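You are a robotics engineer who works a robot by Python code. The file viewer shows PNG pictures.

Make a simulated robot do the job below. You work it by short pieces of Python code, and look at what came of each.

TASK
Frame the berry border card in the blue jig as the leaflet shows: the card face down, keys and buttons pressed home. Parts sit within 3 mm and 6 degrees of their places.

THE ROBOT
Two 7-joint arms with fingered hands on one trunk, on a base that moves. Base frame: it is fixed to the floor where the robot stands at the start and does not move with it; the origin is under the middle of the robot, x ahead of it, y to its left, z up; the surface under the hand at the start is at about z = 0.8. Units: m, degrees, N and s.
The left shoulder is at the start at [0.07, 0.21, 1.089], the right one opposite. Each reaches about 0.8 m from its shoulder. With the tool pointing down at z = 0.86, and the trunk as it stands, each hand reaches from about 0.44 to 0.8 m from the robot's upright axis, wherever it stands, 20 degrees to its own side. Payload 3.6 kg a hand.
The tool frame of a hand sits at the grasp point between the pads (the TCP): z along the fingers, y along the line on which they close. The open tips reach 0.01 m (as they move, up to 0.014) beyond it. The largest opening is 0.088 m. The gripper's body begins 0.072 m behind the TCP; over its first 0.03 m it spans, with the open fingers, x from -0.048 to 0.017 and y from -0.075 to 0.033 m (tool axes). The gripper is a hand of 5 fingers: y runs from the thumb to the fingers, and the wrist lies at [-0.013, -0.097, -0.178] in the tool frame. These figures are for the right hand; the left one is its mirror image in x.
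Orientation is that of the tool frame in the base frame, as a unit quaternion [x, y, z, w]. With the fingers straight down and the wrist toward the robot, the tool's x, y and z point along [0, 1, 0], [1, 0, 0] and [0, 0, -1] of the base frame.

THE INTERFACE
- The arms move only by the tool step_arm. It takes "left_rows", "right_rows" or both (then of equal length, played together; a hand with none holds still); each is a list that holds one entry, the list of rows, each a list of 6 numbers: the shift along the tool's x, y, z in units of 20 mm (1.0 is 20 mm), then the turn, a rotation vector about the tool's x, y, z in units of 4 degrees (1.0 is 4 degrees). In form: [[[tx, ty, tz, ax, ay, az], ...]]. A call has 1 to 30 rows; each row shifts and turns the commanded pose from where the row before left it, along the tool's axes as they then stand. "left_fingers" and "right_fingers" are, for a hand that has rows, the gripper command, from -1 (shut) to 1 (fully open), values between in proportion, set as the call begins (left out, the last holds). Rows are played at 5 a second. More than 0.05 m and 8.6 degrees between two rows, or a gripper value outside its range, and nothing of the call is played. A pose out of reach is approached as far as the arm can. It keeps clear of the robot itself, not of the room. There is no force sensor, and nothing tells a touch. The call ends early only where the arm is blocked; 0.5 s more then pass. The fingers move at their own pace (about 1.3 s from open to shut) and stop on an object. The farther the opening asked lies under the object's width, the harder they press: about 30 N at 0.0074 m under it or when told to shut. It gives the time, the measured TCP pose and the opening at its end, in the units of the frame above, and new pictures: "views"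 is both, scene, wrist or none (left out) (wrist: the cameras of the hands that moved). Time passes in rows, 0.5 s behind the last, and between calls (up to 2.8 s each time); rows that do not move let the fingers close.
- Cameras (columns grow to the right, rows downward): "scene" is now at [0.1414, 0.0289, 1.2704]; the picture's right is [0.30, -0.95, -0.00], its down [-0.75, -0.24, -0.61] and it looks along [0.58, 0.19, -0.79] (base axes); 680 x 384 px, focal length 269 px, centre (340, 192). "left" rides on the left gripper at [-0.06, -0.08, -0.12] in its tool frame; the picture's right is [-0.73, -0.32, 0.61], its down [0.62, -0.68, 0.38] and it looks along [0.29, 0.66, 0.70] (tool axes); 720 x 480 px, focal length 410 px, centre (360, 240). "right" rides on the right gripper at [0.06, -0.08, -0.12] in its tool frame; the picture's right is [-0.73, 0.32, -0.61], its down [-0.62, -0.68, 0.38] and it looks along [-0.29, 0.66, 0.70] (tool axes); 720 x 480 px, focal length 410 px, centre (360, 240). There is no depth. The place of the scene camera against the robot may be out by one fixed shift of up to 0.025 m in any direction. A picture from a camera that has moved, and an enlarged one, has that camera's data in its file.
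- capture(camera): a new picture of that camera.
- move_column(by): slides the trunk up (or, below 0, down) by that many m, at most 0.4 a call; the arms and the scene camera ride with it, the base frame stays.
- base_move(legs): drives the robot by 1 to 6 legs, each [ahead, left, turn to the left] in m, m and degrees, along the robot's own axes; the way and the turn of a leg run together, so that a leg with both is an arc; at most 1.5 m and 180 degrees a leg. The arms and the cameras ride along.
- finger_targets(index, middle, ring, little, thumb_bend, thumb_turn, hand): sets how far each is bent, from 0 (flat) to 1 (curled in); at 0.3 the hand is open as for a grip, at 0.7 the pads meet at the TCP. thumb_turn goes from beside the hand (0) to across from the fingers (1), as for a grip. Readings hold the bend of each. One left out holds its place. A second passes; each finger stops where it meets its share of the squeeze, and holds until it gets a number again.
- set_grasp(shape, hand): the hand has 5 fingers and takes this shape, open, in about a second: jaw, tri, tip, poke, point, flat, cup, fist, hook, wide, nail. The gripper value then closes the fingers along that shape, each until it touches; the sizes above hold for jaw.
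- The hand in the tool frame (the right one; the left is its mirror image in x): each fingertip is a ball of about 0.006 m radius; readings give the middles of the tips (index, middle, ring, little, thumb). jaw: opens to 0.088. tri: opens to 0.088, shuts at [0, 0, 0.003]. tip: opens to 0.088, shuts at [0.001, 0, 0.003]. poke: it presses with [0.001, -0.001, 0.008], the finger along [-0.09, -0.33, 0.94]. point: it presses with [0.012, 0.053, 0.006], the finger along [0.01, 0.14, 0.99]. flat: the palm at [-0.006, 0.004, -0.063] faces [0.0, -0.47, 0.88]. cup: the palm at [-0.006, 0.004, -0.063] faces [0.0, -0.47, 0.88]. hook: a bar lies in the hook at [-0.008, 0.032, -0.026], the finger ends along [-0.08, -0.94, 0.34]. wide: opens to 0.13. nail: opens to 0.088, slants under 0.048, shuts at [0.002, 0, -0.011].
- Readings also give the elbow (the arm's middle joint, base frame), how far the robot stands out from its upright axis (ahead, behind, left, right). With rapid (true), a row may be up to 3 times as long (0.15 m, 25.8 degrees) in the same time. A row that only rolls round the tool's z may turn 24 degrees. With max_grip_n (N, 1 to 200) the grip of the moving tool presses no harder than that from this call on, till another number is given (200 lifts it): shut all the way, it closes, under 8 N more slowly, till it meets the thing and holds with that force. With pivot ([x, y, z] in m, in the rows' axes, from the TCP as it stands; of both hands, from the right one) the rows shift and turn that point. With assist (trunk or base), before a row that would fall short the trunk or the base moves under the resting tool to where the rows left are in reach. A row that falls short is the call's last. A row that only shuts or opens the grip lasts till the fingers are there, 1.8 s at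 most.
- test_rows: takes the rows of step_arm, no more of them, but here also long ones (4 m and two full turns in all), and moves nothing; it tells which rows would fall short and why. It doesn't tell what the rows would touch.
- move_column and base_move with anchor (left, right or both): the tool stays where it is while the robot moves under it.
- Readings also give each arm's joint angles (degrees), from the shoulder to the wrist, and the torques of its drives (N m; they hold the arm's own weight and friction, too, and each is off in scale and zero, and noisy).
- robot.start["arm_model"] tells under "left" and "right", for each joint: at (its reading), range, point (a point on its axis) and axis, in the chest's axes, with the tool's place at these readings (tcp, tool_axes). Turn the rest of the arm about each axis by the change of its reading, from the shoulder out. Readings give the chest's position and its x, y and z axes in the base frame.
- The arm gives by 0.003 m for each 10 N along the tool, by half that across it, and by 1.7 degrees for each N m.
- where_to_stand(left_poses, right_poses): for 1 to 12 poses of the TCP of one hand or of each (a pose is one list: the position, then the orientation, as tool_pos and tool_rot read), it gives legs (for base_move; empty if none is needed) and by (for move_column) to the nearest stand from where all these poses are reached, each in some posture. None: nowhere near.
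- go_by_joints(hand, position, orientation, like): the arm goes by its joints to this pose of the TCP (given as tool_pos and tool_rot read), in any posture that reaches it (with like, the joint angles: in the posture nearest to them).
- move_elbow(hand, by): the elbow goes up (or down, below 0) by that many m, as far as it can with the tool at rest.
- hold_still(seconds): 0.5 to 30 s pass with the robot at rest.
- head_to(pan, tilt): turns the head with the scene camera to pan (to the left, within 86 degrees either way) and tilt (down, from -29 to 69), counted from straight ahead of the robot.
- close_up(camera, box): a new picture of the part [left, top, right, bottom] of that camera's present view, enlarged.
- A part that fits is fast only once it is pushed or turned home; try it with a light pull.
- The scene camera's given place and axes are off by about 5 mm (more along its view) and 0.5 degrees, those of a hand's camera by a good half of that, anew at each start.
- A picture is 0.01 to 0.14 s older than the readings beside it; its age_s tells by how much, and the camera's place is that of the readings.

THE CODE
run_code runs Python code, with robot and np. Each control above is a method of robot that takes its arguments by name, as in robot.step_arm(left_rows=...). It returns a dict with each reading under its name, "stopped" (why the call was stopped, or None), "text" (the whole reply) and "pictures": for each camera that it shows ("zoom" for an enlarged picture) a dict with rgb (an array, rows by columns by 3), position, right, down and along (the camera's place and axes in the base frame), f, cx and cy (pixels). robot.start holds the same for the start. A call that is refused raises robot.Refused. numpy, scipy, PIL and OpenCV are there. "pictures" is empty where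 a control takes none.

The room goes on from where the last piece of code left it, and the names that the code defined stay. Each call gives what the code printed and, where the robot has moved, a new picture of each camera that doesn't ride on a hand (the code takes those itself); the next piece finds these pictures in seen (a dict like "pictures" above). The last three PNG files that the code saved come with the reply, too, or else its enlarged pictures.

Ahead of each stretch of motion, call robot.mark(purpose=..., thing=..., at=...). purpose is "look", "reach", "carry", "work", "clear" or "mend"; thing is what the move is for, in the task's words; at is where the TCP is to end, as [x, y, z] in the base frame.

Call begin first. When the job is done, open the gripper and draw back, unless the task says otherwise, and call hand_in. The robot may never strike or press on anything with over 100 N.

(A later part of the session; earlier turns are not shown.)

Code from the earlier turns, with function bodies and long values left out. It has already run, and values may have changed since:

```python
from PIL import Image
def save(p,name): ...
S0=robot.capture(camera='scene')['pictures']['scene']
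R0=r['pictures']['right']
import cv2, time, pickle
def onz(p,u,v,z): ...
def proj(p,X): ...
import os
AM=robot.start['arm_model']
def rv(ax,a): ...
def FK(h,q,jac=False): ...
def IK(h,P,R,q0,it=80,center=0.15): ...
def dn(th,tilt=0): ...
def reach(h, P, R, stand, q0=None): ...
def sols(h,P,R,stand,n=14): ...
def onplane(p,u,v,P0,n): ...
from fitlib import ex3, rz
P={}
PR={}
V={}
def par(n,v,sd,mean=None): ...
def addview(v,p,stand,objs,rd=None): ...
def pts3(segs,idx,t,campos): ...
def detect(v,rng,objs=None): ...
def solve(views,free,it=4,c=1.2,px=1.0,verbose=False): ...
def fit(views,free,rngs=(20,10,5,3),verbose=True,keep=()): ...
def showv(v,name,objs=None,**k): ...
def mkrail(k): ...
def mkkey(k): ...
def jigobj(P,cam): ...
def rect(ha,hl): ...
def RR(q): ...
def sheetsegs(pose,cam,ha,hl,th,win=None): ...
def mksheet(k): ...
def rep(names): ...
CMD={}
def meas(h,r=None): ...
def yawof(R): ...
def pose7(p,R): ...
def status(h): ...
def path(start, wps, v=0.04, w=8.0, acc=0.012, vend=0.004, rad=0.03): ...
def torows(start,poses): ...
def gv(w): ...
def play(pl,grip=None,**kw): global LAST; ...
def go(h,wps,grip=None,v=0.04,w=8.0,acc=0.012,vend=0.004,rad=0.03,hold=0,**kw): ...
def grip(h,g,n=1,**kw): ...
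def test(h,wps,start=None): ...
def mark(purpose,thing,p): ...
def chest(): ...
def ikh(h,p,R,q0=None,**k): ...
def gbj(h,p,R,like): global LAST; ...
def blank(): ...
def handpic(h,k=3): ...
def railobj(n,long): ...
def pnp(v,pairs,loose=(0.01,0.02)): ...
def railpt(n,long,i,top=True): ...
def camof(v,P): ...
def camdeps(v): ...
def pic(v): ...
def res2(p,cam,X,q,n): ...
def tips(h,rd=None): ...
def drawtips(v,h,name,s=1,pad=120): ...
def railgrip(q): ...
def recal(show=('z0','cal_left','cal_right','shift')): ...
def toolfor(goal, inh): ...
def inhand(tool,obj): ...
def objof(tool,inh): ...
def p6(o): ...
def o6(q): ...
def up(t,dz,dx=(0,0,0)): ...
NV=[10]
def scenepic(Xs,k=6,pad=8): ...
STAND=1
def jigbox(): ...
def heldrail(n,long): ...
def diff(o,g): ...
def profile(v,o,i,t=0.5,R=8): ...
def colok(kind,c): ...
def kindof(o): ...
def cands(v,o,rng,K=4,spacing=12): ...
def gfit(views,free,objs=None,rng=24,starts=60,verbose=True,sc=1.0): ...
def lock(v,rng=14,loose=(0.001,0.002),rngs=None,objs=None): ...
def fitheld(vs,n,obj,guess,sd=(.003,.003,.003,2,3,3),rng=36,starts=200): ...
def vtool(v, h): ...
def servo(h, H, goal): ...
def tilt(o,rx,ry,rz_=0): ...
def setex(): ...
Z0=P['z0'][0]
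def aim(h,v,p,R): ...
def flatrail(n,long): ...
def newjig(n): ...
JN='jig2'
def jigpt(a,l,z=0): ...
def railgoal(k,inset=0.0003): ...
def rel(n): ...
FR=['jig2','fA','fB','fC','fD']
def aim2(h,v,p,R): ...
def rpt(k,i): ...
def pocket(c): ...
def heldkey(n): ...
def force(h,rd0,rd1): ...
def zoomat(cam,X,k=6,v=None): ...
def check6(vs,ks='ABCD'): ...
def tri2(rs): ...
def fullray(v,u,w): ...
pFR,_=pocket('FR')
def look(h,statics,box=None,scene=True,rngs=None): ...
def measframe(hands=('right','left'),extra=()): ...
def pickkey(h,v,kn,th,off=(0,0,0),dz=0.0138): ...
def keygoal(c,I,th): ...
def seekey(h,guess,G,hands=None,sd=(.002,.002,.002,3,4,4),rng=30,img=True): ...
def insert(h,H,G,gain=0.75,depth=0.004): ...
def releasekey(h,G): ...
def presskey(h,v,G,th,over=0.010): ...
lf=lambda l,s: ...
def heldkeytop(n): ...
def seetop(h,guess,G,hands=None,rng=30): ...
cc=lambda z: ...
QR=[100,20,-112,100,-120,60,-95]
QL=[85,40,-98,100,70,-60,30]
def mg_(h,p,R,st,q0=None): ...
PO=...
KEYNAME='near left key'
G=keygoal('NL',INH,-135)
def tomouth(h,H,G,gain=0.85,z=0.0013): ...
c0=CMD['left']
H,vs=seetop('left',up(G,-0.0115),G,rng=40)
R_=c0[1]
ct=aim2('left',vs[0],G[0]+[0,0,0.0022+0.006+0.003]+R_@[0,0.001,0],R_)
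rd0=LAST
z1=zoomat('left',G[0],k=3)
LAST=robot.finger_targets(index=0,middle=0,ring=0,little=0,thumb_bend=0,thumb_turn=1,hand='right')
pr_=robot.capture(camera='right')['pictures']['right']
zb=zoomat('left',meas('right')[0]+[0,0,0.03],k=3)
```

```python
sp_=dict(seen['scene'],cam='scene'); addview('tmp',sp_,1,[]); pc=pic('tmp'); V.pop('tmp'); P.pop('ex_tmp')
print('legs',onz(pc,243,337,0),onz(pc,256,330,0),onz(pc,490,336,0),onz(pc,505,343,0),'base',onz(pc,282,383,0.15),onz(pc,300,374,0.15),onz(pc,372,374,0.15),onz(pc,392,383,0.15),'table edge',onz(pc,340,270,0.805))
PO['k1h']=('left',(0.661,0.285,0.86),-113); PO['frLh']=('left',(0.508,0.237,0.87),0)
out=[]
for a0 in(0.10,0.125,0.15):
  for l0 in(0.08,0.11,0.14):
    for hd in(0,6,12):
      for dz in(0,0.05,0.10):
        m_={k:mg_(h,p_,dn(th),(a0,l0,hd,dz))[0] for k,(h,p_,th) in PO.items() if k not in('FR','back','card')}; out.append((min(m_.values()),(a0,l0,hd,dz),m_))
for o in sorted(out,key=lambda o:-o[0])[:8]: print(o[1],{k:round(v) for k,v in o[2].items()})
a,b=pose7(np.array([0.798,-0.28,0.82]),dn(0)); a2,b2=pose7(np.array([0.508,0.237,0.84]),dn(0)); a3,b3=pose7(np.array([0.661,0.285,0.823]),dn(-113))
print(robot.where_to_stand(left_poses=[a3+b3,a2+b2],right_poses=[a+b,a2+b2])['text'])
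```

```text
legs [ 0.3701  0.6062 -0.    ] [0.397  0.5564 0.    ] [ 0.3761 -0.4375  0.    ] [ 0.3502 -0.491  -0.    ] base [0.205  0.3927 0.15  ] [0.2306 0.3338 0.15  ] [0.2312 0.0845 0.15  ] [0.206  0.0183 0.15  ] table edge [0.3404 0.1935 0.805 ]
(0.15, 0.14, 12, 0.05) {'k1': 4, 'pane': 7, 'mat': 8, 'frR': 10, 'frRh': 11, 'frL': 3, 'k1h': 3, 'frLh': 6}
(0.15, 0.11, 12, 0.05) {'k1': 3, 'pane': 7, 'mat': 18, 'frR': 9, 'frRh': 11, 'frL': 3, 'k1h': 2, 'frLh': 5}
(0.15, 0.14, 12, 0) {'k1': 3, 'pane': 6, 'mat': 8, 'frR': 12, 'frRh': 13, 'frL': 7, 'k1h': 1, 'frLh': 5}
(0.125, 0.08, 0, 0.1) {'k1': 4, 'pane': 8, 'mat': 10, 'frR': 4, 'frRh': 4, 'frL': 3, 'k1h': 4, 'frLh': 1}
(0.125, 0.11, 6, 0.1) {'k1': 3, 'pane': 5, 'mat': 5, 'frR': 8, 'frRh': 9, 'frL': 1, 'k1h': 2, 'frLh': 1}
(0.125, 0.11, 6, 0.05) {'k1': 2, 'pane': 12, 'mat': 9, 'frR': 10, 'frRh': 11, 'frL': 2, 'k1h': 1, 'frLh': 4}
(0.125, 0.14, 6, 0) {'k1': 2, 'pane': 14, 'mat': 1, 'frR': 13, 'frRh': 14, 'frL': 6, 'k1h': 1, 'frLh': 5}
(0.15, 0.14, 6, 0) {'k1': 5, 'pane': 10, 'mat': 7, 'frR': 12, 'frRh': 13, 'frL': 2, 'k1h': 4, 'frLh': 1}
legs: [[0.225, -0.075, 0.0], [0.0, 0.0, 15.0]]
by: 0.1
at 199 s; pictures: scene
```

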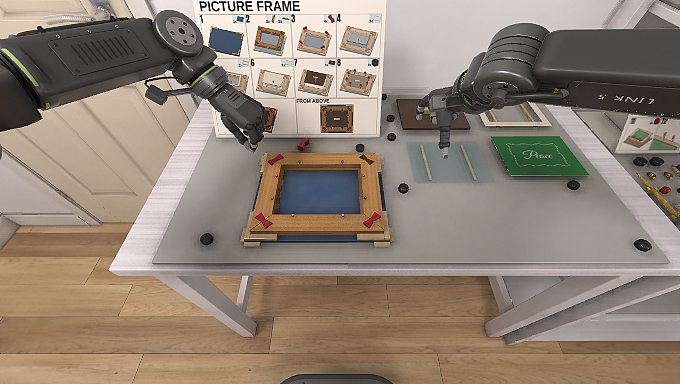

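```python
def basepose():
    c,Rc=chest(); return np.array([c[0],c[1],np.degrees(np.arctan2(Rc[1,0],Rc[0,0]))])
def drive(a0,l0,hd,**kw):
    global LAST,STAND
    b=basepose(); d=rz(b[2]).T@[a0-b[0],l0-b[1],0]; th=np.radians(hd-b[2])
    Vm=np.array([[np.sin(th),-(1-np.cos(th))],[1-np.cos(th),np.sin(th)]])/th if abs(th)>1e-3 else np.eye(2)
    leg=np.linalg.solve(Vm,d[:2]); LAST=robot.base_move(legs=[[float(leg[0]),float(leg[1]),float(np.degrees(th))]],**kw)
    print('drive',LAST['stopped'],basepose(),LAST['stands out'])
    for h in CMD: CMD[h]=meas(h); status(h)
    par('g%d'%(STAND+1),P['g%d'%STAND],[.004,.004,.0004,.0008,.0008,.006]); STAND+=1
def register(objs,box):
    NV[0]+=1; v='S%d'%NV[0]; addview(v,scenepic(box,pad=14),STAND,objs); PR['ex_'+v]=(np.zeros(6),np.array([.0002]*3+[.0005]*3))
    gfit([v],['g%d'%STAND,'ex_'+v],None,30,200); g=P['g%d'%STAND]; print('g',(g[:3]*1000).round(2),np.degrees(g[3:]).round(2)); return v
KEYNAME='far right key'; k1=np.r_[P['k1'][:2],Z0]; th1=P['k1'][2]-90
mark('reach',KEYNAME,k1+[0,0,0.014])
drive(0.135,0.125,6)
print(LAST['right_fingertips'],LAST['right_bend'],LAST['right_width'])
v=register(FR+['sp','sc','sm','sb'],jigbox()+[[0.87,-0.37,0.81],[0.55,-0.37,0.81]])
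showv(v,'a.png',maxw=1300)
zb=zoomat('left',meas('right')[0]+[0,0,0.03],k=2.5); save(zb,'b.png')
```

```text
drive None [0.1356 0.1263 5.9223] [0.652, 0.267, 0.442, 0.506]
left t 201.3 pos [0.6622 0.3453 0.9037] yaw -107.13 err mm [0. 0. 0.] deg [0. 0. 0.] w 0.0062 q [99.7, 36.2, -108.7, 68.7, 139.5, -78.0, -90.0] stopped None
right t 201.3 pos [ 0.707  -0.0063  0.9308] yaw 15.41 err mm [0. 0. 0.] deg [0. 0. 0.] w 0.1329 q [115.8, 50.6, -118.9, 109.6, -109.1, 53.0, -122.0] stopped None
[[0.0103, 0.0815, -0.0211], [-0.0087, 0.0581, -0.0066], [-0.0253, 0.0497, -0.0099], [-0.0378, 0.0411, -0.0226], [0.002, -0.0663, -0.0059]] [0.0, 0.25, 0.31, 0.42, 0.0, 0.97] 0.1329
S67.jig2:142/191(0.6) S67.fA:130/142(0.5) S67.fB:117/122(0.4) S67.fC:123/148(0.5) S67.fD:127/139(0.5) S67.sp:95/96(0.4) S67.sc:96/96(0.3) S67.sm:162/165(0.1) S67.sb:121/121(0.2)
g [-0.3  -0.65 -0.28] [-0.02  0.02 -0.06]
at 201 s; pictures: scene, a.png, b.png
```

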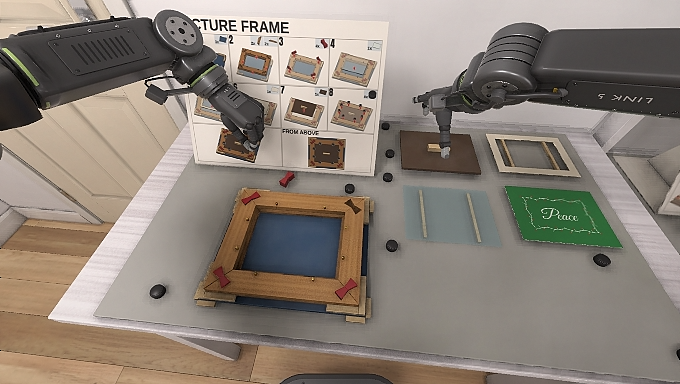

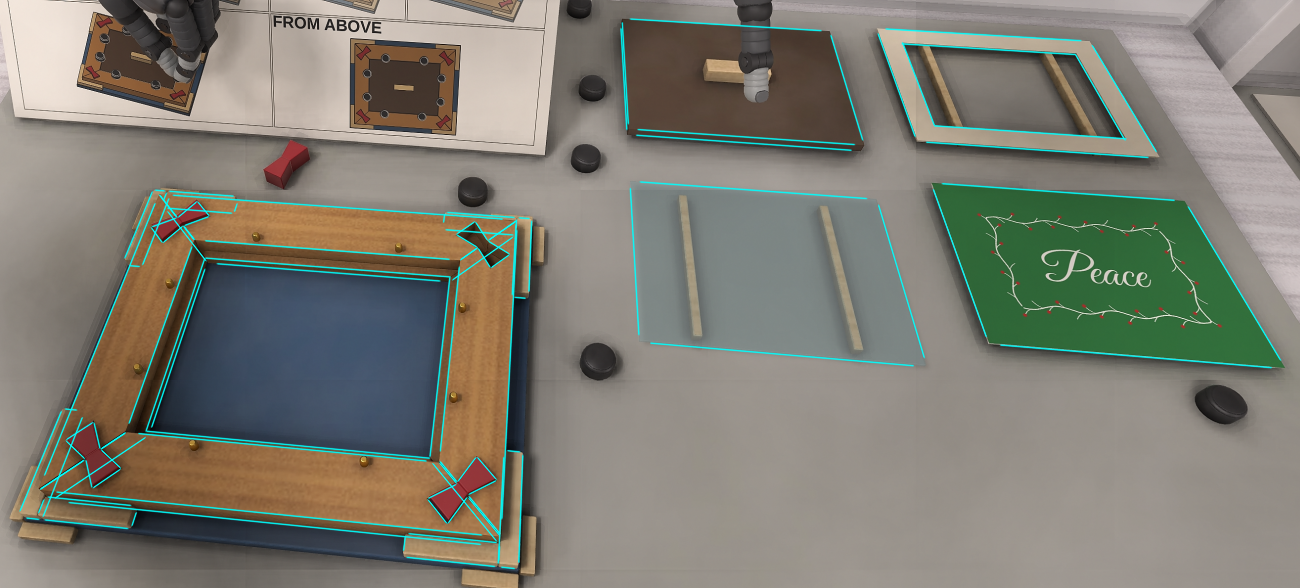

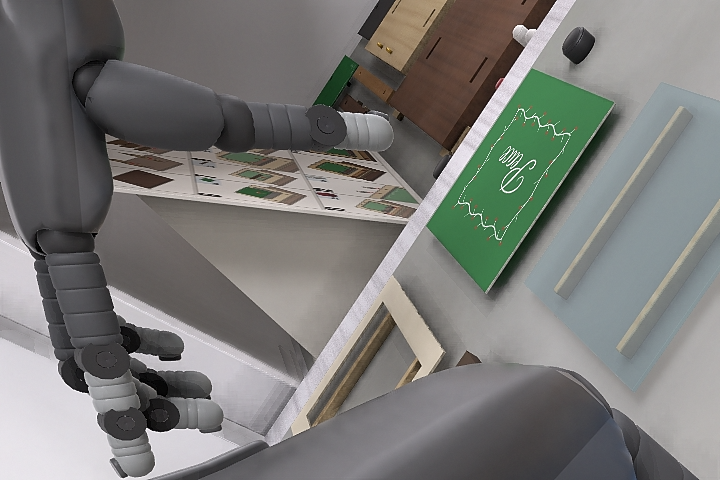

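```python
def W2C(h,p,R):  # model frame -> reading frame of this stand
    g=P['g%d'%STAND]; o=np.array([0.5,0.24,0.8]); Rg=ex3(g[3:]); return o+Rg.T@(np.array(p)-g[:3]-o),Rg.T@R
def C2W(t):
    g=P['g%d'%STAND]; o=np.array([0.5,0.24,0.8]); Rg=ex3(g[3:]); return o+Rg@(t[0]-o)+g[:3],Rg@t[1]
test('left',[(k1+[0,0,0.045],dn(th1)),(k1+[0,0,0.014],dn(th1)),(k1+[0,0,0.06],dn(th1)),(pFR+[0,0,0.04],dn(-45)),(pFR+[0,0,0.008],dn(-45))])
print(ikh('left',k1+[0,0,0.014],dn(th1)))
```

```text
every row is in reach
left fingertips at the last pose, as now bent (base frame): [[0.546, 0.26, 0.841], [0.546, 0.27, 0.892], [0.552, 0.283, 0.898], [0.556, 0.292, 0.902], [0.54, 0.266, 0.842]]
(array([ 82.4471,  28.1926, -93.9588,  64.0426, 124.899 , -77.9002, -90.1855]), np.float64(1.9516875848328916e-16), np.float64(3.0997866189699863), array([0.4485, 0.4896, 1.0511]))
at 201 s; pictures: scene
```

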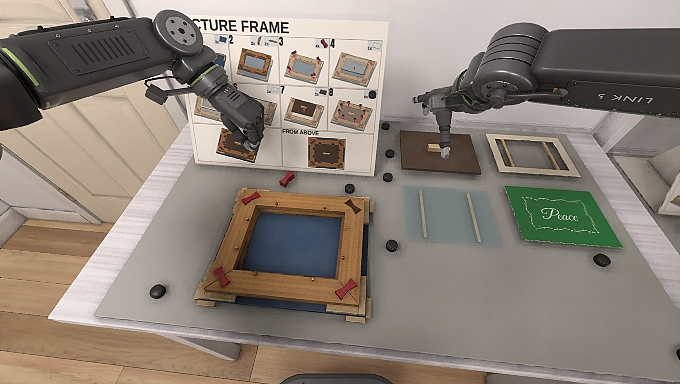

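```python
LAST=robot.set_grasp(shape='tri',hand='left')
go('left',[(k1+[0,0.004,0.06],dn(th1)),(k1+[0,0,0.04],dn(th1),0.008)],grip=gv(0.026),v=0.02,hold=1); print(LAST['left_fingertips'],LAST['right_fingertips'],LAST['right_bend'])
vs=measframe(['left']); V[vs[0]]['objs']+=['k1']; V[vs[1]]['objs']+=['k1']
gfit(vs,['k1'],['k1'],rng=14); print(P['k1'],vtool(vs[0],'left')[0])
drawtips(vs[0],'left','a.png',0.6,pad=250)
```

```text
left t 204.6 pos [0.6607 0.2846 0.8488] yaw -112.87 err mm [-0.  -0.9  0.2] deg [-0.04 -0.11  0.31] w 0.0261 q [93.3, 28.1, -108.6, 66.9, 137.9, -73.5, -92.4] stopped None
[[-0.0065, 0.0188, 0.0022], [0.0075, 0.0183, 0.0039], [0.0211, -0.0062, -0.0459], [0.0311, -0.0068, -0.0519], [-0.0008, -0.0199, 0.003]] [[0.0098, 0.0812, -0.0209], [-0.0091, 0.0854, -0.0139], [-0.0269, 0.0765, -0.0174], [-0.0437, 0.0637, -0.0306], [0.002, -0.0663, -0.0059]] [0.0, 0.03, 0.06, 0.01, 0.02, 0.96]
L68 n 453 ex [1.2 0.2 1.7] [0.25 0.32 0.08]
S68 n 733 ex [ 0.  -0.  -0.1] [-0.03 -0.01  0.04]
L68.jig2:84/100(0.2) L68.fA:89/105(0.4) L68.fB:68/89(0.7) L68.fD:151/177(0.3) S68.jig2:145/192(0.6) S68.fA:132/143(0.2) S68.fB:119/123(0.3) S68.fC:128/148(0.4) S68.fD:130/141(0.4)
fA [  0.0172 125.4444] -90.04
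fB [   0.3833 -125.5528] 89.97
fC [-103.4838   -0.32  ] 0.09
fD [103.0743  -0.3172] -179.81
NR gap 0.49 shear 0.45
NL gap 0.85 shear 0.01
FR gap 0.01 shear -0.05
FL gap 0.19 shear 0.63
L68.k1:42/51(0.6) S68.k1:8/18(1.3)
[  0.661    0.2851 -23.4551] [0.661  0.2842 0.849 ]
at 205 s; pictures: scene, a.png
```

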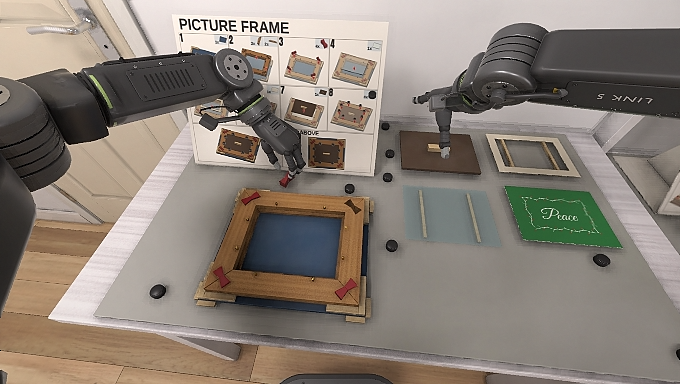

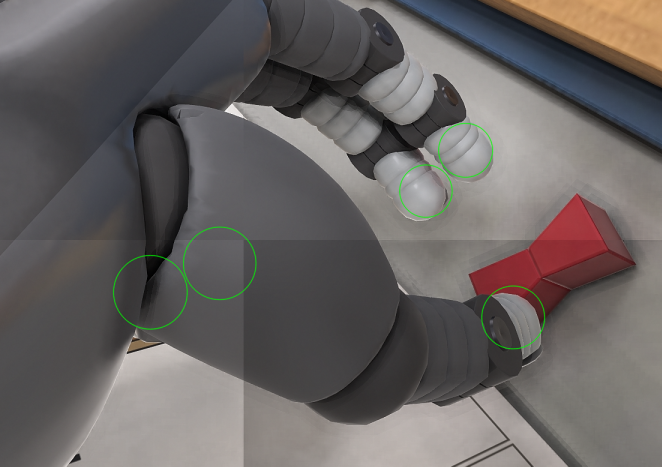

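```python
th1=P['k1'][2]-90
def pickkey(h,v,kn,th,off=(0,0,0),dz=0.0138):
    k=np.r_[P[kn][:2],Z0]
    go(h,[aim2(h,v,k+np.array(off)+[0,0,dz],dn(th))],v=0.010)
    grip(h,-1,max_grip_n=10); print(LAST[h+'_fingertips'])
    kin=meas(h,V[v]['rd'])[0]-vtool(v,h)[0]
    I=inhand(meas(h),(k+kin,rz(P[kn][2]))); print(I[0]); return (I[0]*[1,0,1],I[1])
INH=pickkey('left',vs[0],'k1',th1,dz=0.0138)
G=keygoal('FR',INH,-45); tg=toolfor(G,INH)
mark('carry',KEYNAME,tg[0]+[0,0,-0.003])
c0=CMD['left']; hv=up(tg,0.005)
go('left',[up(c0,0.05,(-0.004,0,0)),up(hv,0.02),(hv[0],hv[1],0.006)],v=0.03,rad=0.015,hold=1)
H,vs=seekey('left',objof(C2W(meas('left')),INH),G,['left','right'],rng=40)
```

```text
left t 205.8 pos [0.6592 0.2876 0.823 ] yaw -113.44 err mm [-1.5  1.3  0.9] deg [0.   0.   0.01] w 0.0261 q [90.2, 27.5, -108.2, 65.2, 136.6, -72.6, -94.4] stopped None
left t 207.2 pos [0.6592 0.2875 0.8229] yaw -113.44 err mm [-1.6  1.2  0.8] deg [-0.04 -0.11  0.01] w 0.0062 q [90.2, 27.5, -108.2, 65.2, 136.6, -72.6, -94.4] stopped None
[[-0.0078, 0.0102, 0.0035], [0.0078, 0.0096, 0.0031], [0.022, -0.006, -0.0488], [0.0295, -0.0072, -0.054], [0.0, -0.0089, 0.0024]]
[0.0022 0.0013 0.0145]
FR gap 0.01 shear -0.05
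left t 211.4 pos [0.5862 0.1314 0.855 ] yaw -44.85 err mm [-1.6 -0.6  1. ] deg [ 0.23 -0.19 -0.  ] w 0.0052 q [95.4, 26.3, -106.6, 114.3, 59.1, -48.0, 51.3] stopped None
L69 n 130 ex [0.2 0.9 1.1] [-0.03  0.03 -0.09]
no edges
R69 n 0 ex [0. 0. 0.] [0. 0. 0.]
S69 n 686 ex [-0.2 -0.1 -0.1] [-0.   -0.02  0.02]
L69.hk69:44/47(0.2) S69.hk69:16/17(0.5)
hk69 [ 0.5879  0.1316  0.8416 47.1692  1.1752 -0.5347] sd [0.0003 0.0001 0.0004 0.2638 0.3374 0.294 ] vs guess [ 0.53 -0.71  1.31  2.09  1.15 -0.26]
  off mm [-1.43 -1.96  7.08] deg [1.2  0.48 2.03]
at 211 s; pictures: scene, a.png
```

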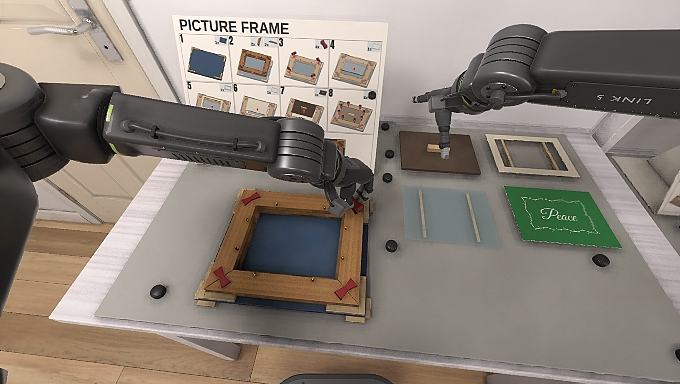

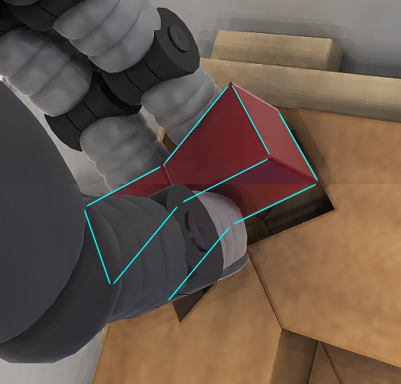

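```python
tomouth('left',H,G,0.9)
H,vs=seekey('left',up(G,0.0013),G,rng=30)
```

```text
left t 212.6 pos [0.5886 0.1332 0.8481] yaw -46.89 err mm [-0.5 -0.8 -0.1] deg [ 0.25 -0.18 -0.02] w 0.0052 q [94.4, 27.4, -107.0, 114.0, 58.5, -45.2, 48.9] stopped None
L70 n 116 ex [ 0.9 -1.5  1.3] [-0.09 -0.06 -0.05]
S70 n 676 ex [-0.2  0.  -0. ] [-0.01 -0.02  0.03]
L70.hk70:44/47(0.2) S70.hk70:17/18(0.4)
hk70 [ 0.5895  0.1335  0.8356 45.2098  0.2315  0.1649] sd [0.0003 0.0001 0.0004 0.264  0.3326 0.2925] vs guess [ 0.17 -0.01 -0.16  0.07  0.23  0.16]
  off mm [ 0.17 -0.01  1.14] deg [0.05 0.28 0.07]
at 213 s; pictures: scene, a.png
```

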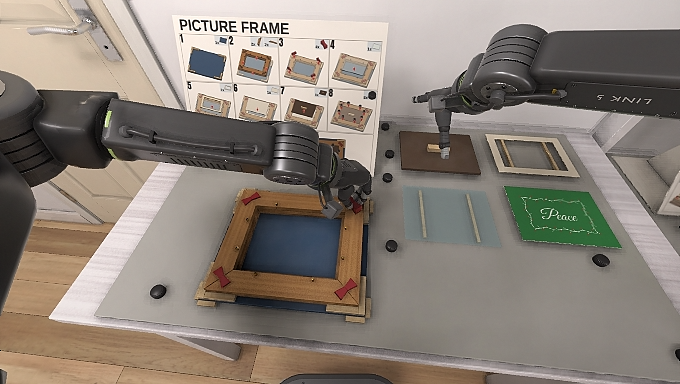

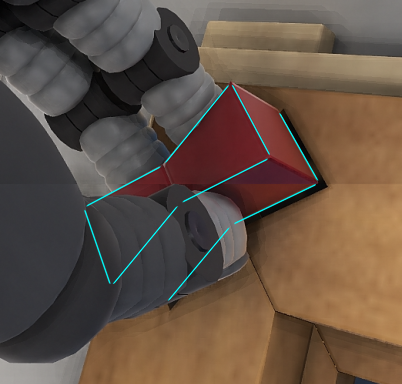

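```python
mark('work',KEYNAME,CMD['left'][0]+[0,0,-0.005]); rd0=LAST
insert('left',H,G,gain=0.8,depth=0.004); print(force('left',rd0,LAST))
H,vs=seetop('left',up(G,-0.002),G)
if H[0][2]-G[0][2]<-0.001:
    c0=CMD['left']; play({'left':[up(c0,0.0008),up(c0,0.0018),up(c0,0.0025)]},{'left':gv(0.020)})
    H,vs=seetop('left',up(G,-0.0115),G,rng=40)
    if H[0][2]-G[0][2]<-0.010: a_=presskey('left',vs[0],G,-45,over=0.012)
else: showv(vs[0],'a.png',objs=['hk%d'%NV[0]],pad=110,maxw=480)
```

```text
left t 213.6 pos [0.5885 0.133  0.8448] yaw -46.90 err mm [-0.3 -1.   1.8] deg [ 0.32 -0.01  0.05] w 0.0053 q [93.8, 27.3, -107.1, 113.9, 57.6, -45.2, 49.2] stopped None
[-0.8 -1.6 -6.2]
L71 n 110 ex [0.4 0.6 1.5] [ 0.05  0.03 -0.1 ]
S71 n 671 ex [-0.  -0.  -0.1] [-0.02 -0.03  0.04]
L71.hk71:27/30(0.3) S71.hk71:10/11(0.7)
hk71 [ 0.5893  0.1332  0.832  45.1822 -0.1965  0.199 ] sd [0.0004 0.0003 0.0005 0.5102 0.6484 0.9991] vs guess [-0.1  -0.37 -0.44  0.04 -0.2   0.2 ]
  off mm [-0.1  -0.37 -2.44] deg [-0.28  0.    0.04]
left t 215.7 pos [0.5881 0.1331 0.8463] yaw -46.89 err mm [-0.7 -0.9  0.8] deg [0.29 0.1  0.05] w 0.0206 q [93.9, 27.3, -107.1, 113.9, 58.0, -45.3, 49.0] stopped None
L72 n 137 ex [ 1.4 -1.8 -0. ] [ 0.08  0.13 -0.1 ]
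S72 n 685 ex [-0.  -0.2  0.1] [0.01 0.   0.02]
L72.hk72:44/45(0.2) S72.hk72:17/18(0.2)
hk72 [ 0.5892  0.1335  0.8233 43.6927 -0.5011  0.4464] sd [0.0004 0.0001 0.0004 0.2439 0.5258 0.3783] vs guess [-0.12 -0.02  0.32 -1.45 -0.5   0.45]
  off mm [ -0.12  -0.02 -11.18] deg [-0.67 -0.03 -1.45]
left t 217.4 pos [0.5771 0.1473 0.8485] yaw -44.95 err mm [-0.1 -0.3  0.4] deg [ 0.17 -0.19  0.05] w 0.0216 q [96.1, 29.4, -108.0, 117.7, 57.8, -47.3, 52.0] stopped None
left t 219.1 pos [0.5778 0.1456 0.8465] yaw -44.95 err mm [ 0.6 -2.  11.9] deg [-0.88 -1.09  0.05] w 0.021 q [94.9, 29.7, -107.7, 117.5, 55.9, -46.5, 52.5] stopped None
force [ -3.8   4.1 -25.4] [[-0.0069, 0.0141, 0.0032], [0.0072, 0.0144, 0.0026]] [ 0.0006 -0.002  -0.0001]
at 219 s; pictures: scene, a.png
```

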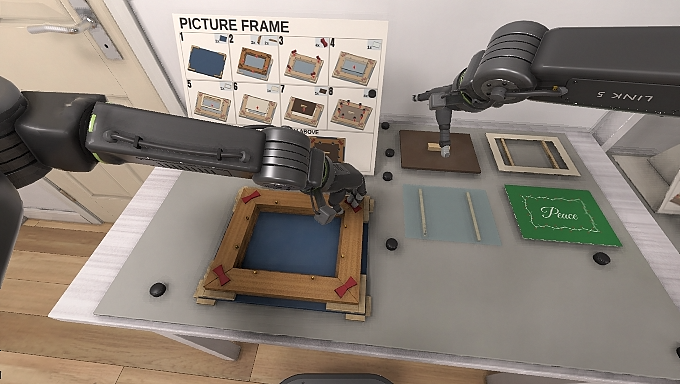

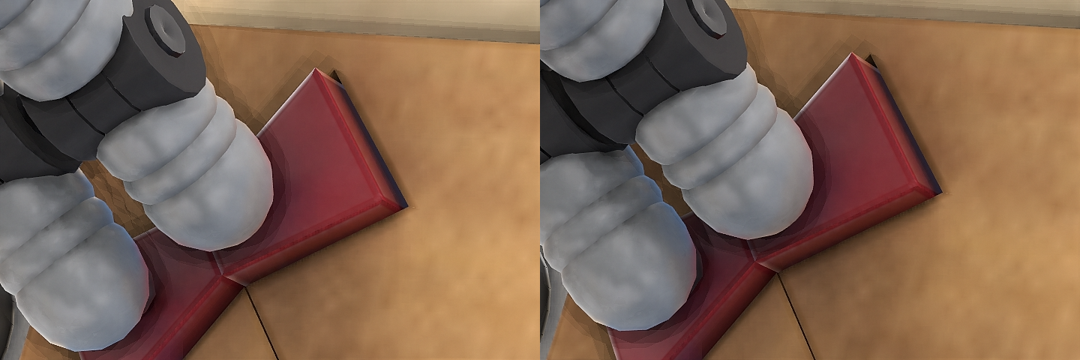

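```python
mark('clear',KEYNAME,[0.58,0.2,0.92])
go('left',[up(CMD['left'],0.04),((0.60,0.215,0.92),dn(-10))],v=0.03,rad=0.015)
fs=sorted(os.listdir('pics')); print([f for f in fs if 'scene' in f][:12])
a=cv2.resize(np.asarray(S0['rgb']).astype(np.uint8)[:,420:],None,fx=2,fy=2,interpolation=cv2.INTER_CUBIC)
b=cv2.resize(np.asarray(R0['rgb']).astype(np.uint8)[:,300:],None,fx=1.6,fy=1.6,interpolation=cv2.INTER_CUBIC)
c=cv2.resize(np.asarray(sp_['rgb']).astype(np.uint8)[:,480:],None,fx=2,fy=2,interpolation=cv2.INTER_CUBIC)
Image.fromarray(np.concatenate([a,c],1)).save('a.png')
```

```text
left t 221.3 pos [0.5981 0.2142 0.9204] yaw -10.16 err mm [-1.9 -0.8  0.4] deg [-0.06 -0.32 -0.16] w 0.0217 q [104.1, 35.1, -103.3, 122.9, 59.5, -69.4, 80.1] stopped None
['000_scene.json', '000_scene.png', '001_scene.json', '001_scene.png', '011_scene.json', '011_scene.png', '085_scene.json', '085_scene.png', '086_scene.json', '086_scene.png', '1003_scene.json', '1003_scene.png']
at 221 s; pictures: scene, a.png
```

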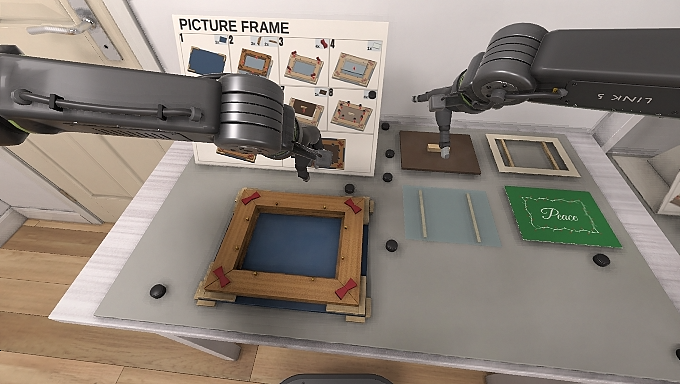

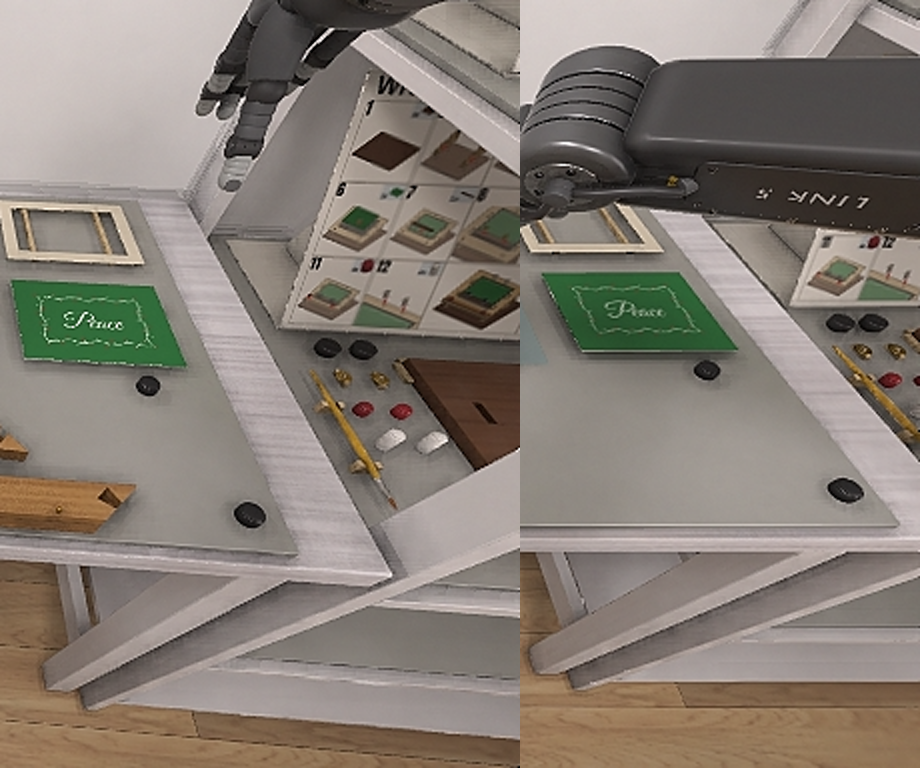

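```python
import inspect
r=robot.capture(camera='scene')
from PIL import Image
Image.fromarray(r['pictures']['scene']['rgb']).resize((1360,768),Image.LANCZOS).save('s.png')
```

```text
at 221 s; pictures: s.png
```

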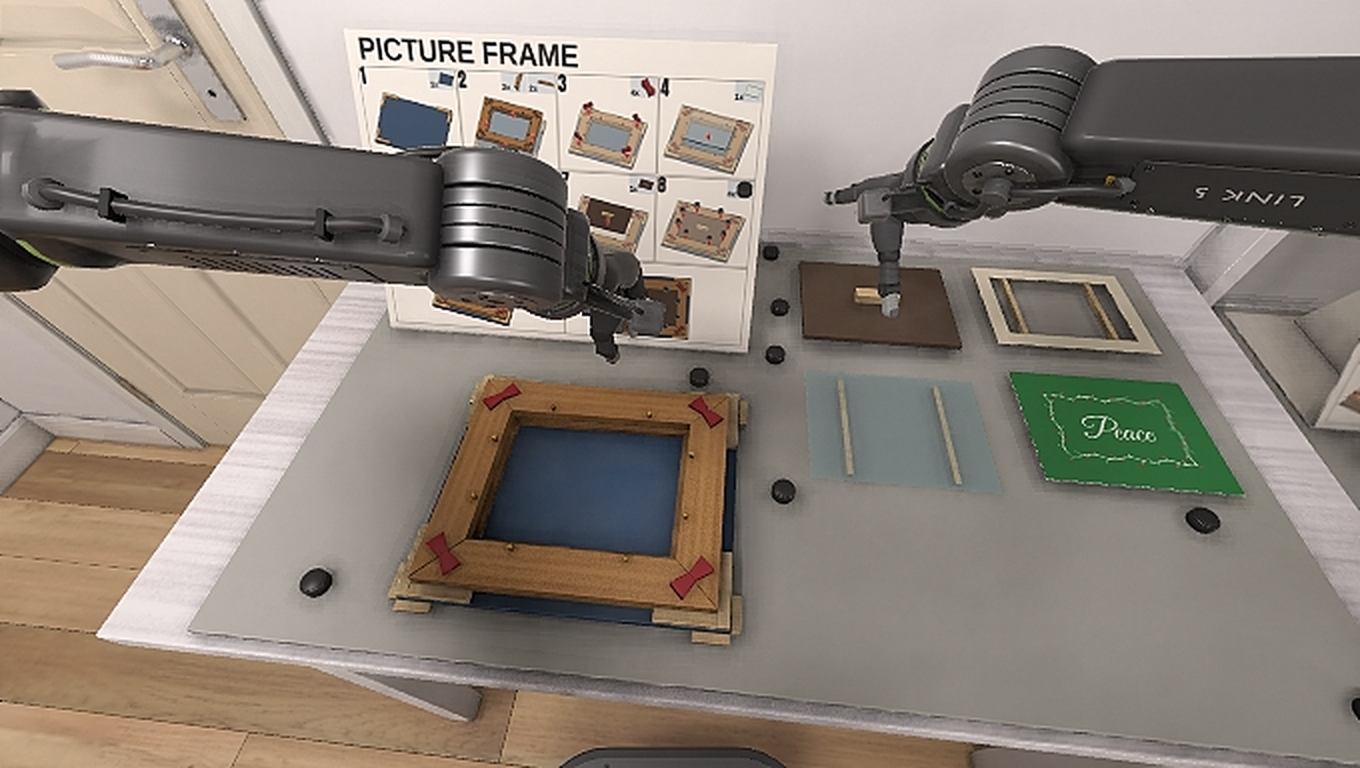

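```python
print(P['sp'],P['sm'],P['sc'],P['sb'],P['sd'],[ (k,P[k]) for k in P if k.startswith('th')],P['z0'],P[JN])
print(AM['right']['range'],QR,QL)
def pairR(h,roll=15,yaw=0,pitch=0):
    s=1 if h=='left' else -1
    return rz(yaw)@ex3(np.radians([0,-pitch,0]))@ex3(np.radians([-s*roll,0,0]))@dn(0)
print(pairR('left').round(2),pairR('right').round(2))
def mgel(h,p,R,st,q0=None):
    Rs=rz(st[2]); c=np.array([st[0],st[1],1.0884+st[3]])
    q,e,mg,el=IK(h,Rs.T@(np.array(p)-c),Rs.T@R,q0 if q0 is not None else (QR if h=='right' else QL),it=36,center=0.3)
    return (min(mg,q[3]-20) if e<0.002 else -e*300),q,c+Rs@el
for roll in (15,25):
  for hd in (0,-10,10):
    print('roll',roll,'hd',hd)
    for da in (0.48,0.52,0.56,0.60,0.64,0.68):
        row=[]
        for dl in (-0.25,-0.2,-0.15,-0.1,0,0.1,0.15):
            st=(-da,-dl,hd,0); m=[]
            for h,s in(('left',1),('right',-1)):
                mg,q,el=mgel(h,[0,s*0.094,0.818],pairR(h,roll),st); m.append(mg)
            row.append('%4.0f/%3.0f(%5.2f,%5.2f)'%(m[0],m[1],el[0],el[1]))
        print(da,' '.join(row))
```

```text
[ 0.6031 -0.0586  0.1166] [ 0.7978 -0.2791  0.1157] [ 0.6237 -0.279   0.1322] [ 0.7834 -0.0581  0.1091] [0.0659 0.0881 0.0068 0.049  0.0711] [('thp', array([0.0018])), ('thm', array([0.0015])), ('thc', array([0.0012])), ('thb', array([0.0064]))] [0.8086] [0.5077 0.2369 0.1407]
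[[-66.0, 170.0], [-23.0, 147.0], [-147.0, 147.0], [2.0, 144.0], [-164.0, 164.0], [-81.0, 81.0], [-172.0, 172.0]] [100, 20, -112, 100, -120, 60, -95] [85, 40, -98, 100, 70, -60, 30]
[[ 0.    1.    0.  ]
 [ 0.97  0.   -0.26]
 [-0.26  0.   -0.97]] [[ 0.    1.    0.  ]
 [ 0.97  0.    0.26]
 [ 0.26  0.   -0.97]]
roll 15 hd 0
0.48   11/ 32(-0.35,-0.26)   12/ 27(-0.33,-0.31)   12/ 23(-0.30,-0.35)   12/ 20(-0.27,-0.38)   17/ 20(-0.19,-0.42)   21/ 18(-0.13,-0.43)   23/ 19(-0.11,-0.42)
0.52   14/ 29(-0.36,-0.25)   14/ 35(-0.34,-0.30)   15/ 32(-0.32,-0.33)   16/ 29(-0.29,-0.37)   20/ 24(-0.22,-0.41)   29/ 22(-0.17,-0.42)   32/ 22(-0.15,-0.42)
0.56   17/ 24(-0.37,-0.24)   17/ 38(-0.35,-0.28)   18/ 39(-0.33,-0.32)   19/ 35(-0.30,-0.35)   23/ 28(-0.25,-0.39)   30/ 26(-0.20,-0.41)   34/ 26(-0.19,-0.41)
0.6   19/ 18(-0.37,-0.22)   21/ 32(-0.36,-0.26)   21/ 41(-0.34,-0.30)   22/ 38(-0.32,-0.33)   26/ 32(-0.27,-0.37)   32/ 30(-0.24,-0.40)   35/ 29(-0.23,-0.40)
0.64   12/ 10(-0.38,-0.20)   23/ 23(-0.37,-0.24)   25/ 36(-0.35,-0.27)   26/ 41(-0.34,-0.31)   29/ 37(-0.30,-0.35)   33/ 34(-0.27,-0.37)   35/ 32(-0.27,-0.38)
0.68   -3/ -1(-0.39,-0.16)   15/ 13(-0.38,-0.21)   26/ 25(-0.37,-0.24)   29/ 36(-0.35,-0.27)   31/ 40(-0.33,-0.32)   34/ 34(-0.31,-0.34)   35/ 25(-0.31,-0.35)
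roll 15 hd -10
0.48    9/ 32(-0.36,-0.26)    8/ 34(-0.34,-0.30)    8/ 31(-0.31,-0.34)    9/ 29(-0.28,-0.37)   13/ 24(-0.21,-0.41)   14/ 22(-0.16,-0.42)   17/ 22(-0.15,-0.42)
0.52   12/ 27(-0.36,-0.25)   11/ 41(-0.35,-0.29)   12/ 38(-0.32,-0.33)   13/ 34(-0.30,-0.36)   19/ 28(-0.24,-0.40)   22/ 26(-0.20,-0.41)   25/ 26(-0.19,-0.41)
0.56   15/ 21(-0.37,-0.23)   15/ 35(-0.35,-0.27)   15/ 41(-0.34,-0.31)   16/ 37(-0.31,-0.34)   22/ 32(-0.27,-0.38)   31/ 30(-0.23,-0.40)   34/ 24(-0.22,-0.40)
0.6   18/ 13(-0.38,-0.21)   18/ 26(-0.37,-0.25)   19/ 38(-0.35,-0.28)   20/ 41(-0.33,-0.31)   25/ 36(-0.29,-0.35)   34/ 29(-0.27,-0.38)   38/ 20(-0.26,-0.38)
0.64   22/  3(-0.39,-0.17)   22/ 15(-0.38,-0.22)   22/ 27(-0.36,-0.25)   24/ 38(-0.35,-0.28)   28/ 38(-0.32,-0.32)   35/ 23(-0.31,-0.35)   38/ 14(-0.31,-0.35)
0.68   25/-22(-0.38,-0.11)   26/  1(-0.39,-0.17)   26/ 13(-0.38,-0.21)   27/ 23(-0.37,-0.24)   31/ 30(-0.35,-0.28)   35/ 14(-0.35,-0.29)   38/-10(-0.36,-0.27)
roll 15 hd 10
0.48   12/ 27(-0.35,-0.25)   14/ 21(-0.33,-0.30)   15/ 16(-0.30,-0.34)   16/ 13(-0.26,-0.38)   19/ 13(-0.18,-0.43)   26/ 13(-0.10,-0.43)   31/ 14(-0.08,-0.42)
0.52   11/ 29(-0.36,-0.25)   17/ 29(-0.34,-0.29)   18/ 25(-0.31,-0.33)   19/ 22(-0.28,-0.37)   22/ 21(-0.21,-0.42)   28/ 17(-0.14,-0.43)   32/ 17(-0.12,-0.43)
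0.56    7/ 25(-0.36,-0.24)   17/ 38(-0.35,-0.28)   21/ 34(-0.32,-0.32)   22/ 31(-0.30,-0.36)   25/ 25(-0.23,-0.40)   30/ 21(-0.18,-0.42)   33/ 21(-0.16,-0.42)
0.6    1/ 19(-0.37,-0.23)   12/ 34(-0.35,-0.27)   22/ 41(-0.33,-0.31)   25/ 37(-0.31,-0.34)   28/ 29(-0.26,-0.39)   32/ 26(-0.21,-0.41)   34/ 25(-0.20,-0.41)
0.64  -32/ 13(-0.38,-0.21)    4/ 27(-0.36,-0.25)   15/ 40(-0.35,-0.29)   24/ 40(-0.33,-0.32)   30/ 33(-0.28,-0.37)   33/ 30(-0.25,-0.39)   34/ 30(-0.23,-0.40)
0.68  -42/  5(-0.38,-0.18)  -15/ 18(-0.37,-0.22)   -9/ 31(-0.36,-0.26)   14/ 42(-0.34,-0.29)   30/ 37(-0.31,-0.34)   32/ 34(-0.28,-0.37)   29/ 34(-0.27,-0.37)
roll 25 hd 0
0.48   13/ 18(-0.36,-0.26)   13/ 30(-0.34,-0.31)   15/ 26(-0.32,-0.35)   17/ 22(-0.29,-0.39)   21/ 21(-0.22,-0.44)   23/ 17(-0.15,-0.46)   26/ 18(-0.12,-0.46)
0.52   17/ 15(-0.37,-0.26)   18/ 33(-0.35,-0.30)   19/ 34(-0.33,-0.34)   21/ 31(-0.30,-0.38)   29/ 26(-0.25,-0.43)   31/ 21(-0.19,-0.45)   35/ 22(-0.16,-0.46)
0.56   22/ 11(-0.37,-0.24)   22/ 27(-0.36,-0.29)   23/ 43(-0.34,-0.33)   25/ 41(-0.32,-0.36)   32/ 32(-0.27,-0.41)   40/ 26(-0.22,-0.44)   43/ 26(-0.20,-0.45)
0.6   24/  6(-0.38,-0.22)   26/ 20(-0.37,-0.27)   27/ 35(-0.35,-0.31)   29/ 47(-0.33,-0.34)   34/ 39(-0.29,-0.39)   40/ 33(-0.25,-0.42)   42/ 32(-0.24,-0.43)
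0.64   18/ -1(-0.39,-0.19)   28/ 12(-0.38,-0.24)   31/ 25(-0.36,-0.28)   32/ 39(-0.35,-0.32)   36/ 45(-0.31,-0.37)   40/ 41(-0.28,-0.40)   40/ 37(-0.27,-0.40)
0.68    3/-16(-0.39,-0.15)   21/  2(-0.39,-0.21)   30/ 14(-0.38,-0.25)   36/ 26(-0.36,-0.28)   38/ 47(-0.34,-0.34)   39/ 39(-0.31,-0.37)   38/ 30(-0.31,-0.37)
roll 25 hd -10
0.48    9/ 18(-0.37,-0.26)   10/ 36(-0.35,-0.31)   11/ 33(-0.33,-0.35)   15/ 30(-0.30,-0.38)   13/ 25(-0.24,-0.43)   16/ 21(-0.18,-0.45)   20/ 22(-0.16,-0.46)
0.52   14/ 14(-0.37,-0.25)   14/ 30(-0.36,-0.29)   16/ 43(-0.34,-0.33)   19/ 40(-0.31,-0.37)   22/ 30(-0.26,-0.42)   24/ 26(-0.21,-0.44)   28/ 26(-0.20,-0.45)
0.56   18/  8(-0.38,-0.23)   19/ 23(-0.37,-0.28)   21/ 38(-0.35,-0.31)   23/ 46(-0.33,-0.35)   31/ 37(-0.28,-0.40)   33/ 32(-0.24,-0.42)   37/ 30(-0.23,-0.43)
0.6   23/  2(-0.39,-0.20)   23/ 14(-0.38,-0.25)   25/ 28(-0.36,-0.29)   27/ 41(-0.34,-0.32)   35/ 44(-0.31,-0.37)   43/ 34(-0.28,-0.40)   47/ 26(-0.27,-0.41)
0.64   28/-12(-0.39,-0.16)   28/  5(-0.39,-0.22)   29/ 17(-0.38,-0.26)   31/ 29(-0.36,-0.29)   37/ 42(-0.33,-0.34)   43/ 28(-0.31,-0.37)   45/ 19(-0.31,-0.37)
0.68   30/-45(-0.37,-0.08)   32/-16(-0.39,-0.16)   33/  3(-0.39,-0.21)   34/ 13(-0.38,-0.25)   38/ 30(-0.36,-0.30)   42/ 19(-0.35,-0.32)   43/  6(-0.35,-0.31)
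roll 25 hd 10
0.48   16/ 13(-0.35,-0.25)   17/ 25(-0.33,-0.30)   18/ 20(-0.31,-0.35)   20/ 16(-0.28,-0.39)   27/ 13(-0.21,-0.45)   30/ 13(-0.13,-0.47)   33/ 14(-0.10,-0.46)
0.52   16/ 11(-0.36,-0.25)   21/ 33(-0.34,-0.30)   22/ 28(-0.32,-0.34)   24/ 24(-0.30,-0.38)   29/ 22(-0.23,-0.43)   37/ 17(-0.16,-0.46)   40/ 18(-0.14,-0.46)
0.56   13/  8(-0.37,-0.24)   22/ 28(-0.35,-0.29)   26/ 37(-0.33,-0.33)   28/ 33(-0.31,-0.36)   32/ 28(-0.25,-0.42)   37/ 22(-0.20,-0.45)   39/ 22(-0.17,-0.46)
0.6    7/  4(-0.37,-0.23)   17/ 21(-0.36,-0.27)   26/ 39(-0.34,-0.31)   31/ 43(-0.32,-0.35)   35/ 34(-0.28,-0.40)   38/ 27(-0.23,-0.44)   38/ 27(-0.21,-0.44)
0.64  -17/  0(-0.38,-0.21)   10/ 14(-0.37,-0.25)   20/ 30(-0.36,-0.29)   28/ 44(-0.34,-0.33)   37/ 41(-0.30,-0.38)   38/ 34(-0.26,-0.42)   37/ 33(-0.24,-0.42)
0.68  -30/ -9(-0.39,-0.18)  -33/  7(-0.38,-0.23)    7/ 20(-0.37,-0.27)   19/ 34(-0.35,-0.30)   30/ 46(-0.32,-0.36)   29/ 42(-0.29,-0.39)   24/ 41(-0.28,-0.40)
at 221 s; pictures: none, as the robot has not moved
```

```python
mark('look','shelf beside the card',meas('right')[0])
r=robot.head_to(pan=-55,tilt=38); LAST=r
pS=dict(r['pictures']['scene'],cam='scene'); addview('SH1',pS,STAND,[])
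pc=pic('SH1'); print(pc['position'],pc['along'])
im=cv2.resize(pc['rgb'],None,fx=2,fy=2,interpolation=cv2.INTER_CUBIC)
for a in np.arange(0.3,0.95,0.1):
    for l in np.arange(-0.8,-0.15,0.1):
        u=proj(pc,np.array([a,l,0.806]))[0]*2; cv2.circle(im,(int(u[0]),int(u[1])),3,(255,0,0),-1); cv2.putText(im,'%.1f,%.1f'%(a,l),(int(u[0])+3,int(u[1])-3),0,0.35,(0,0,255),1)
Image.fromarray(im).save('s.png')
```

```text
[0.2597 0.038  1.2953] [ 0.5175 -0.5982 -0.6119]
at 223 s; pictures: scene, s.png
```

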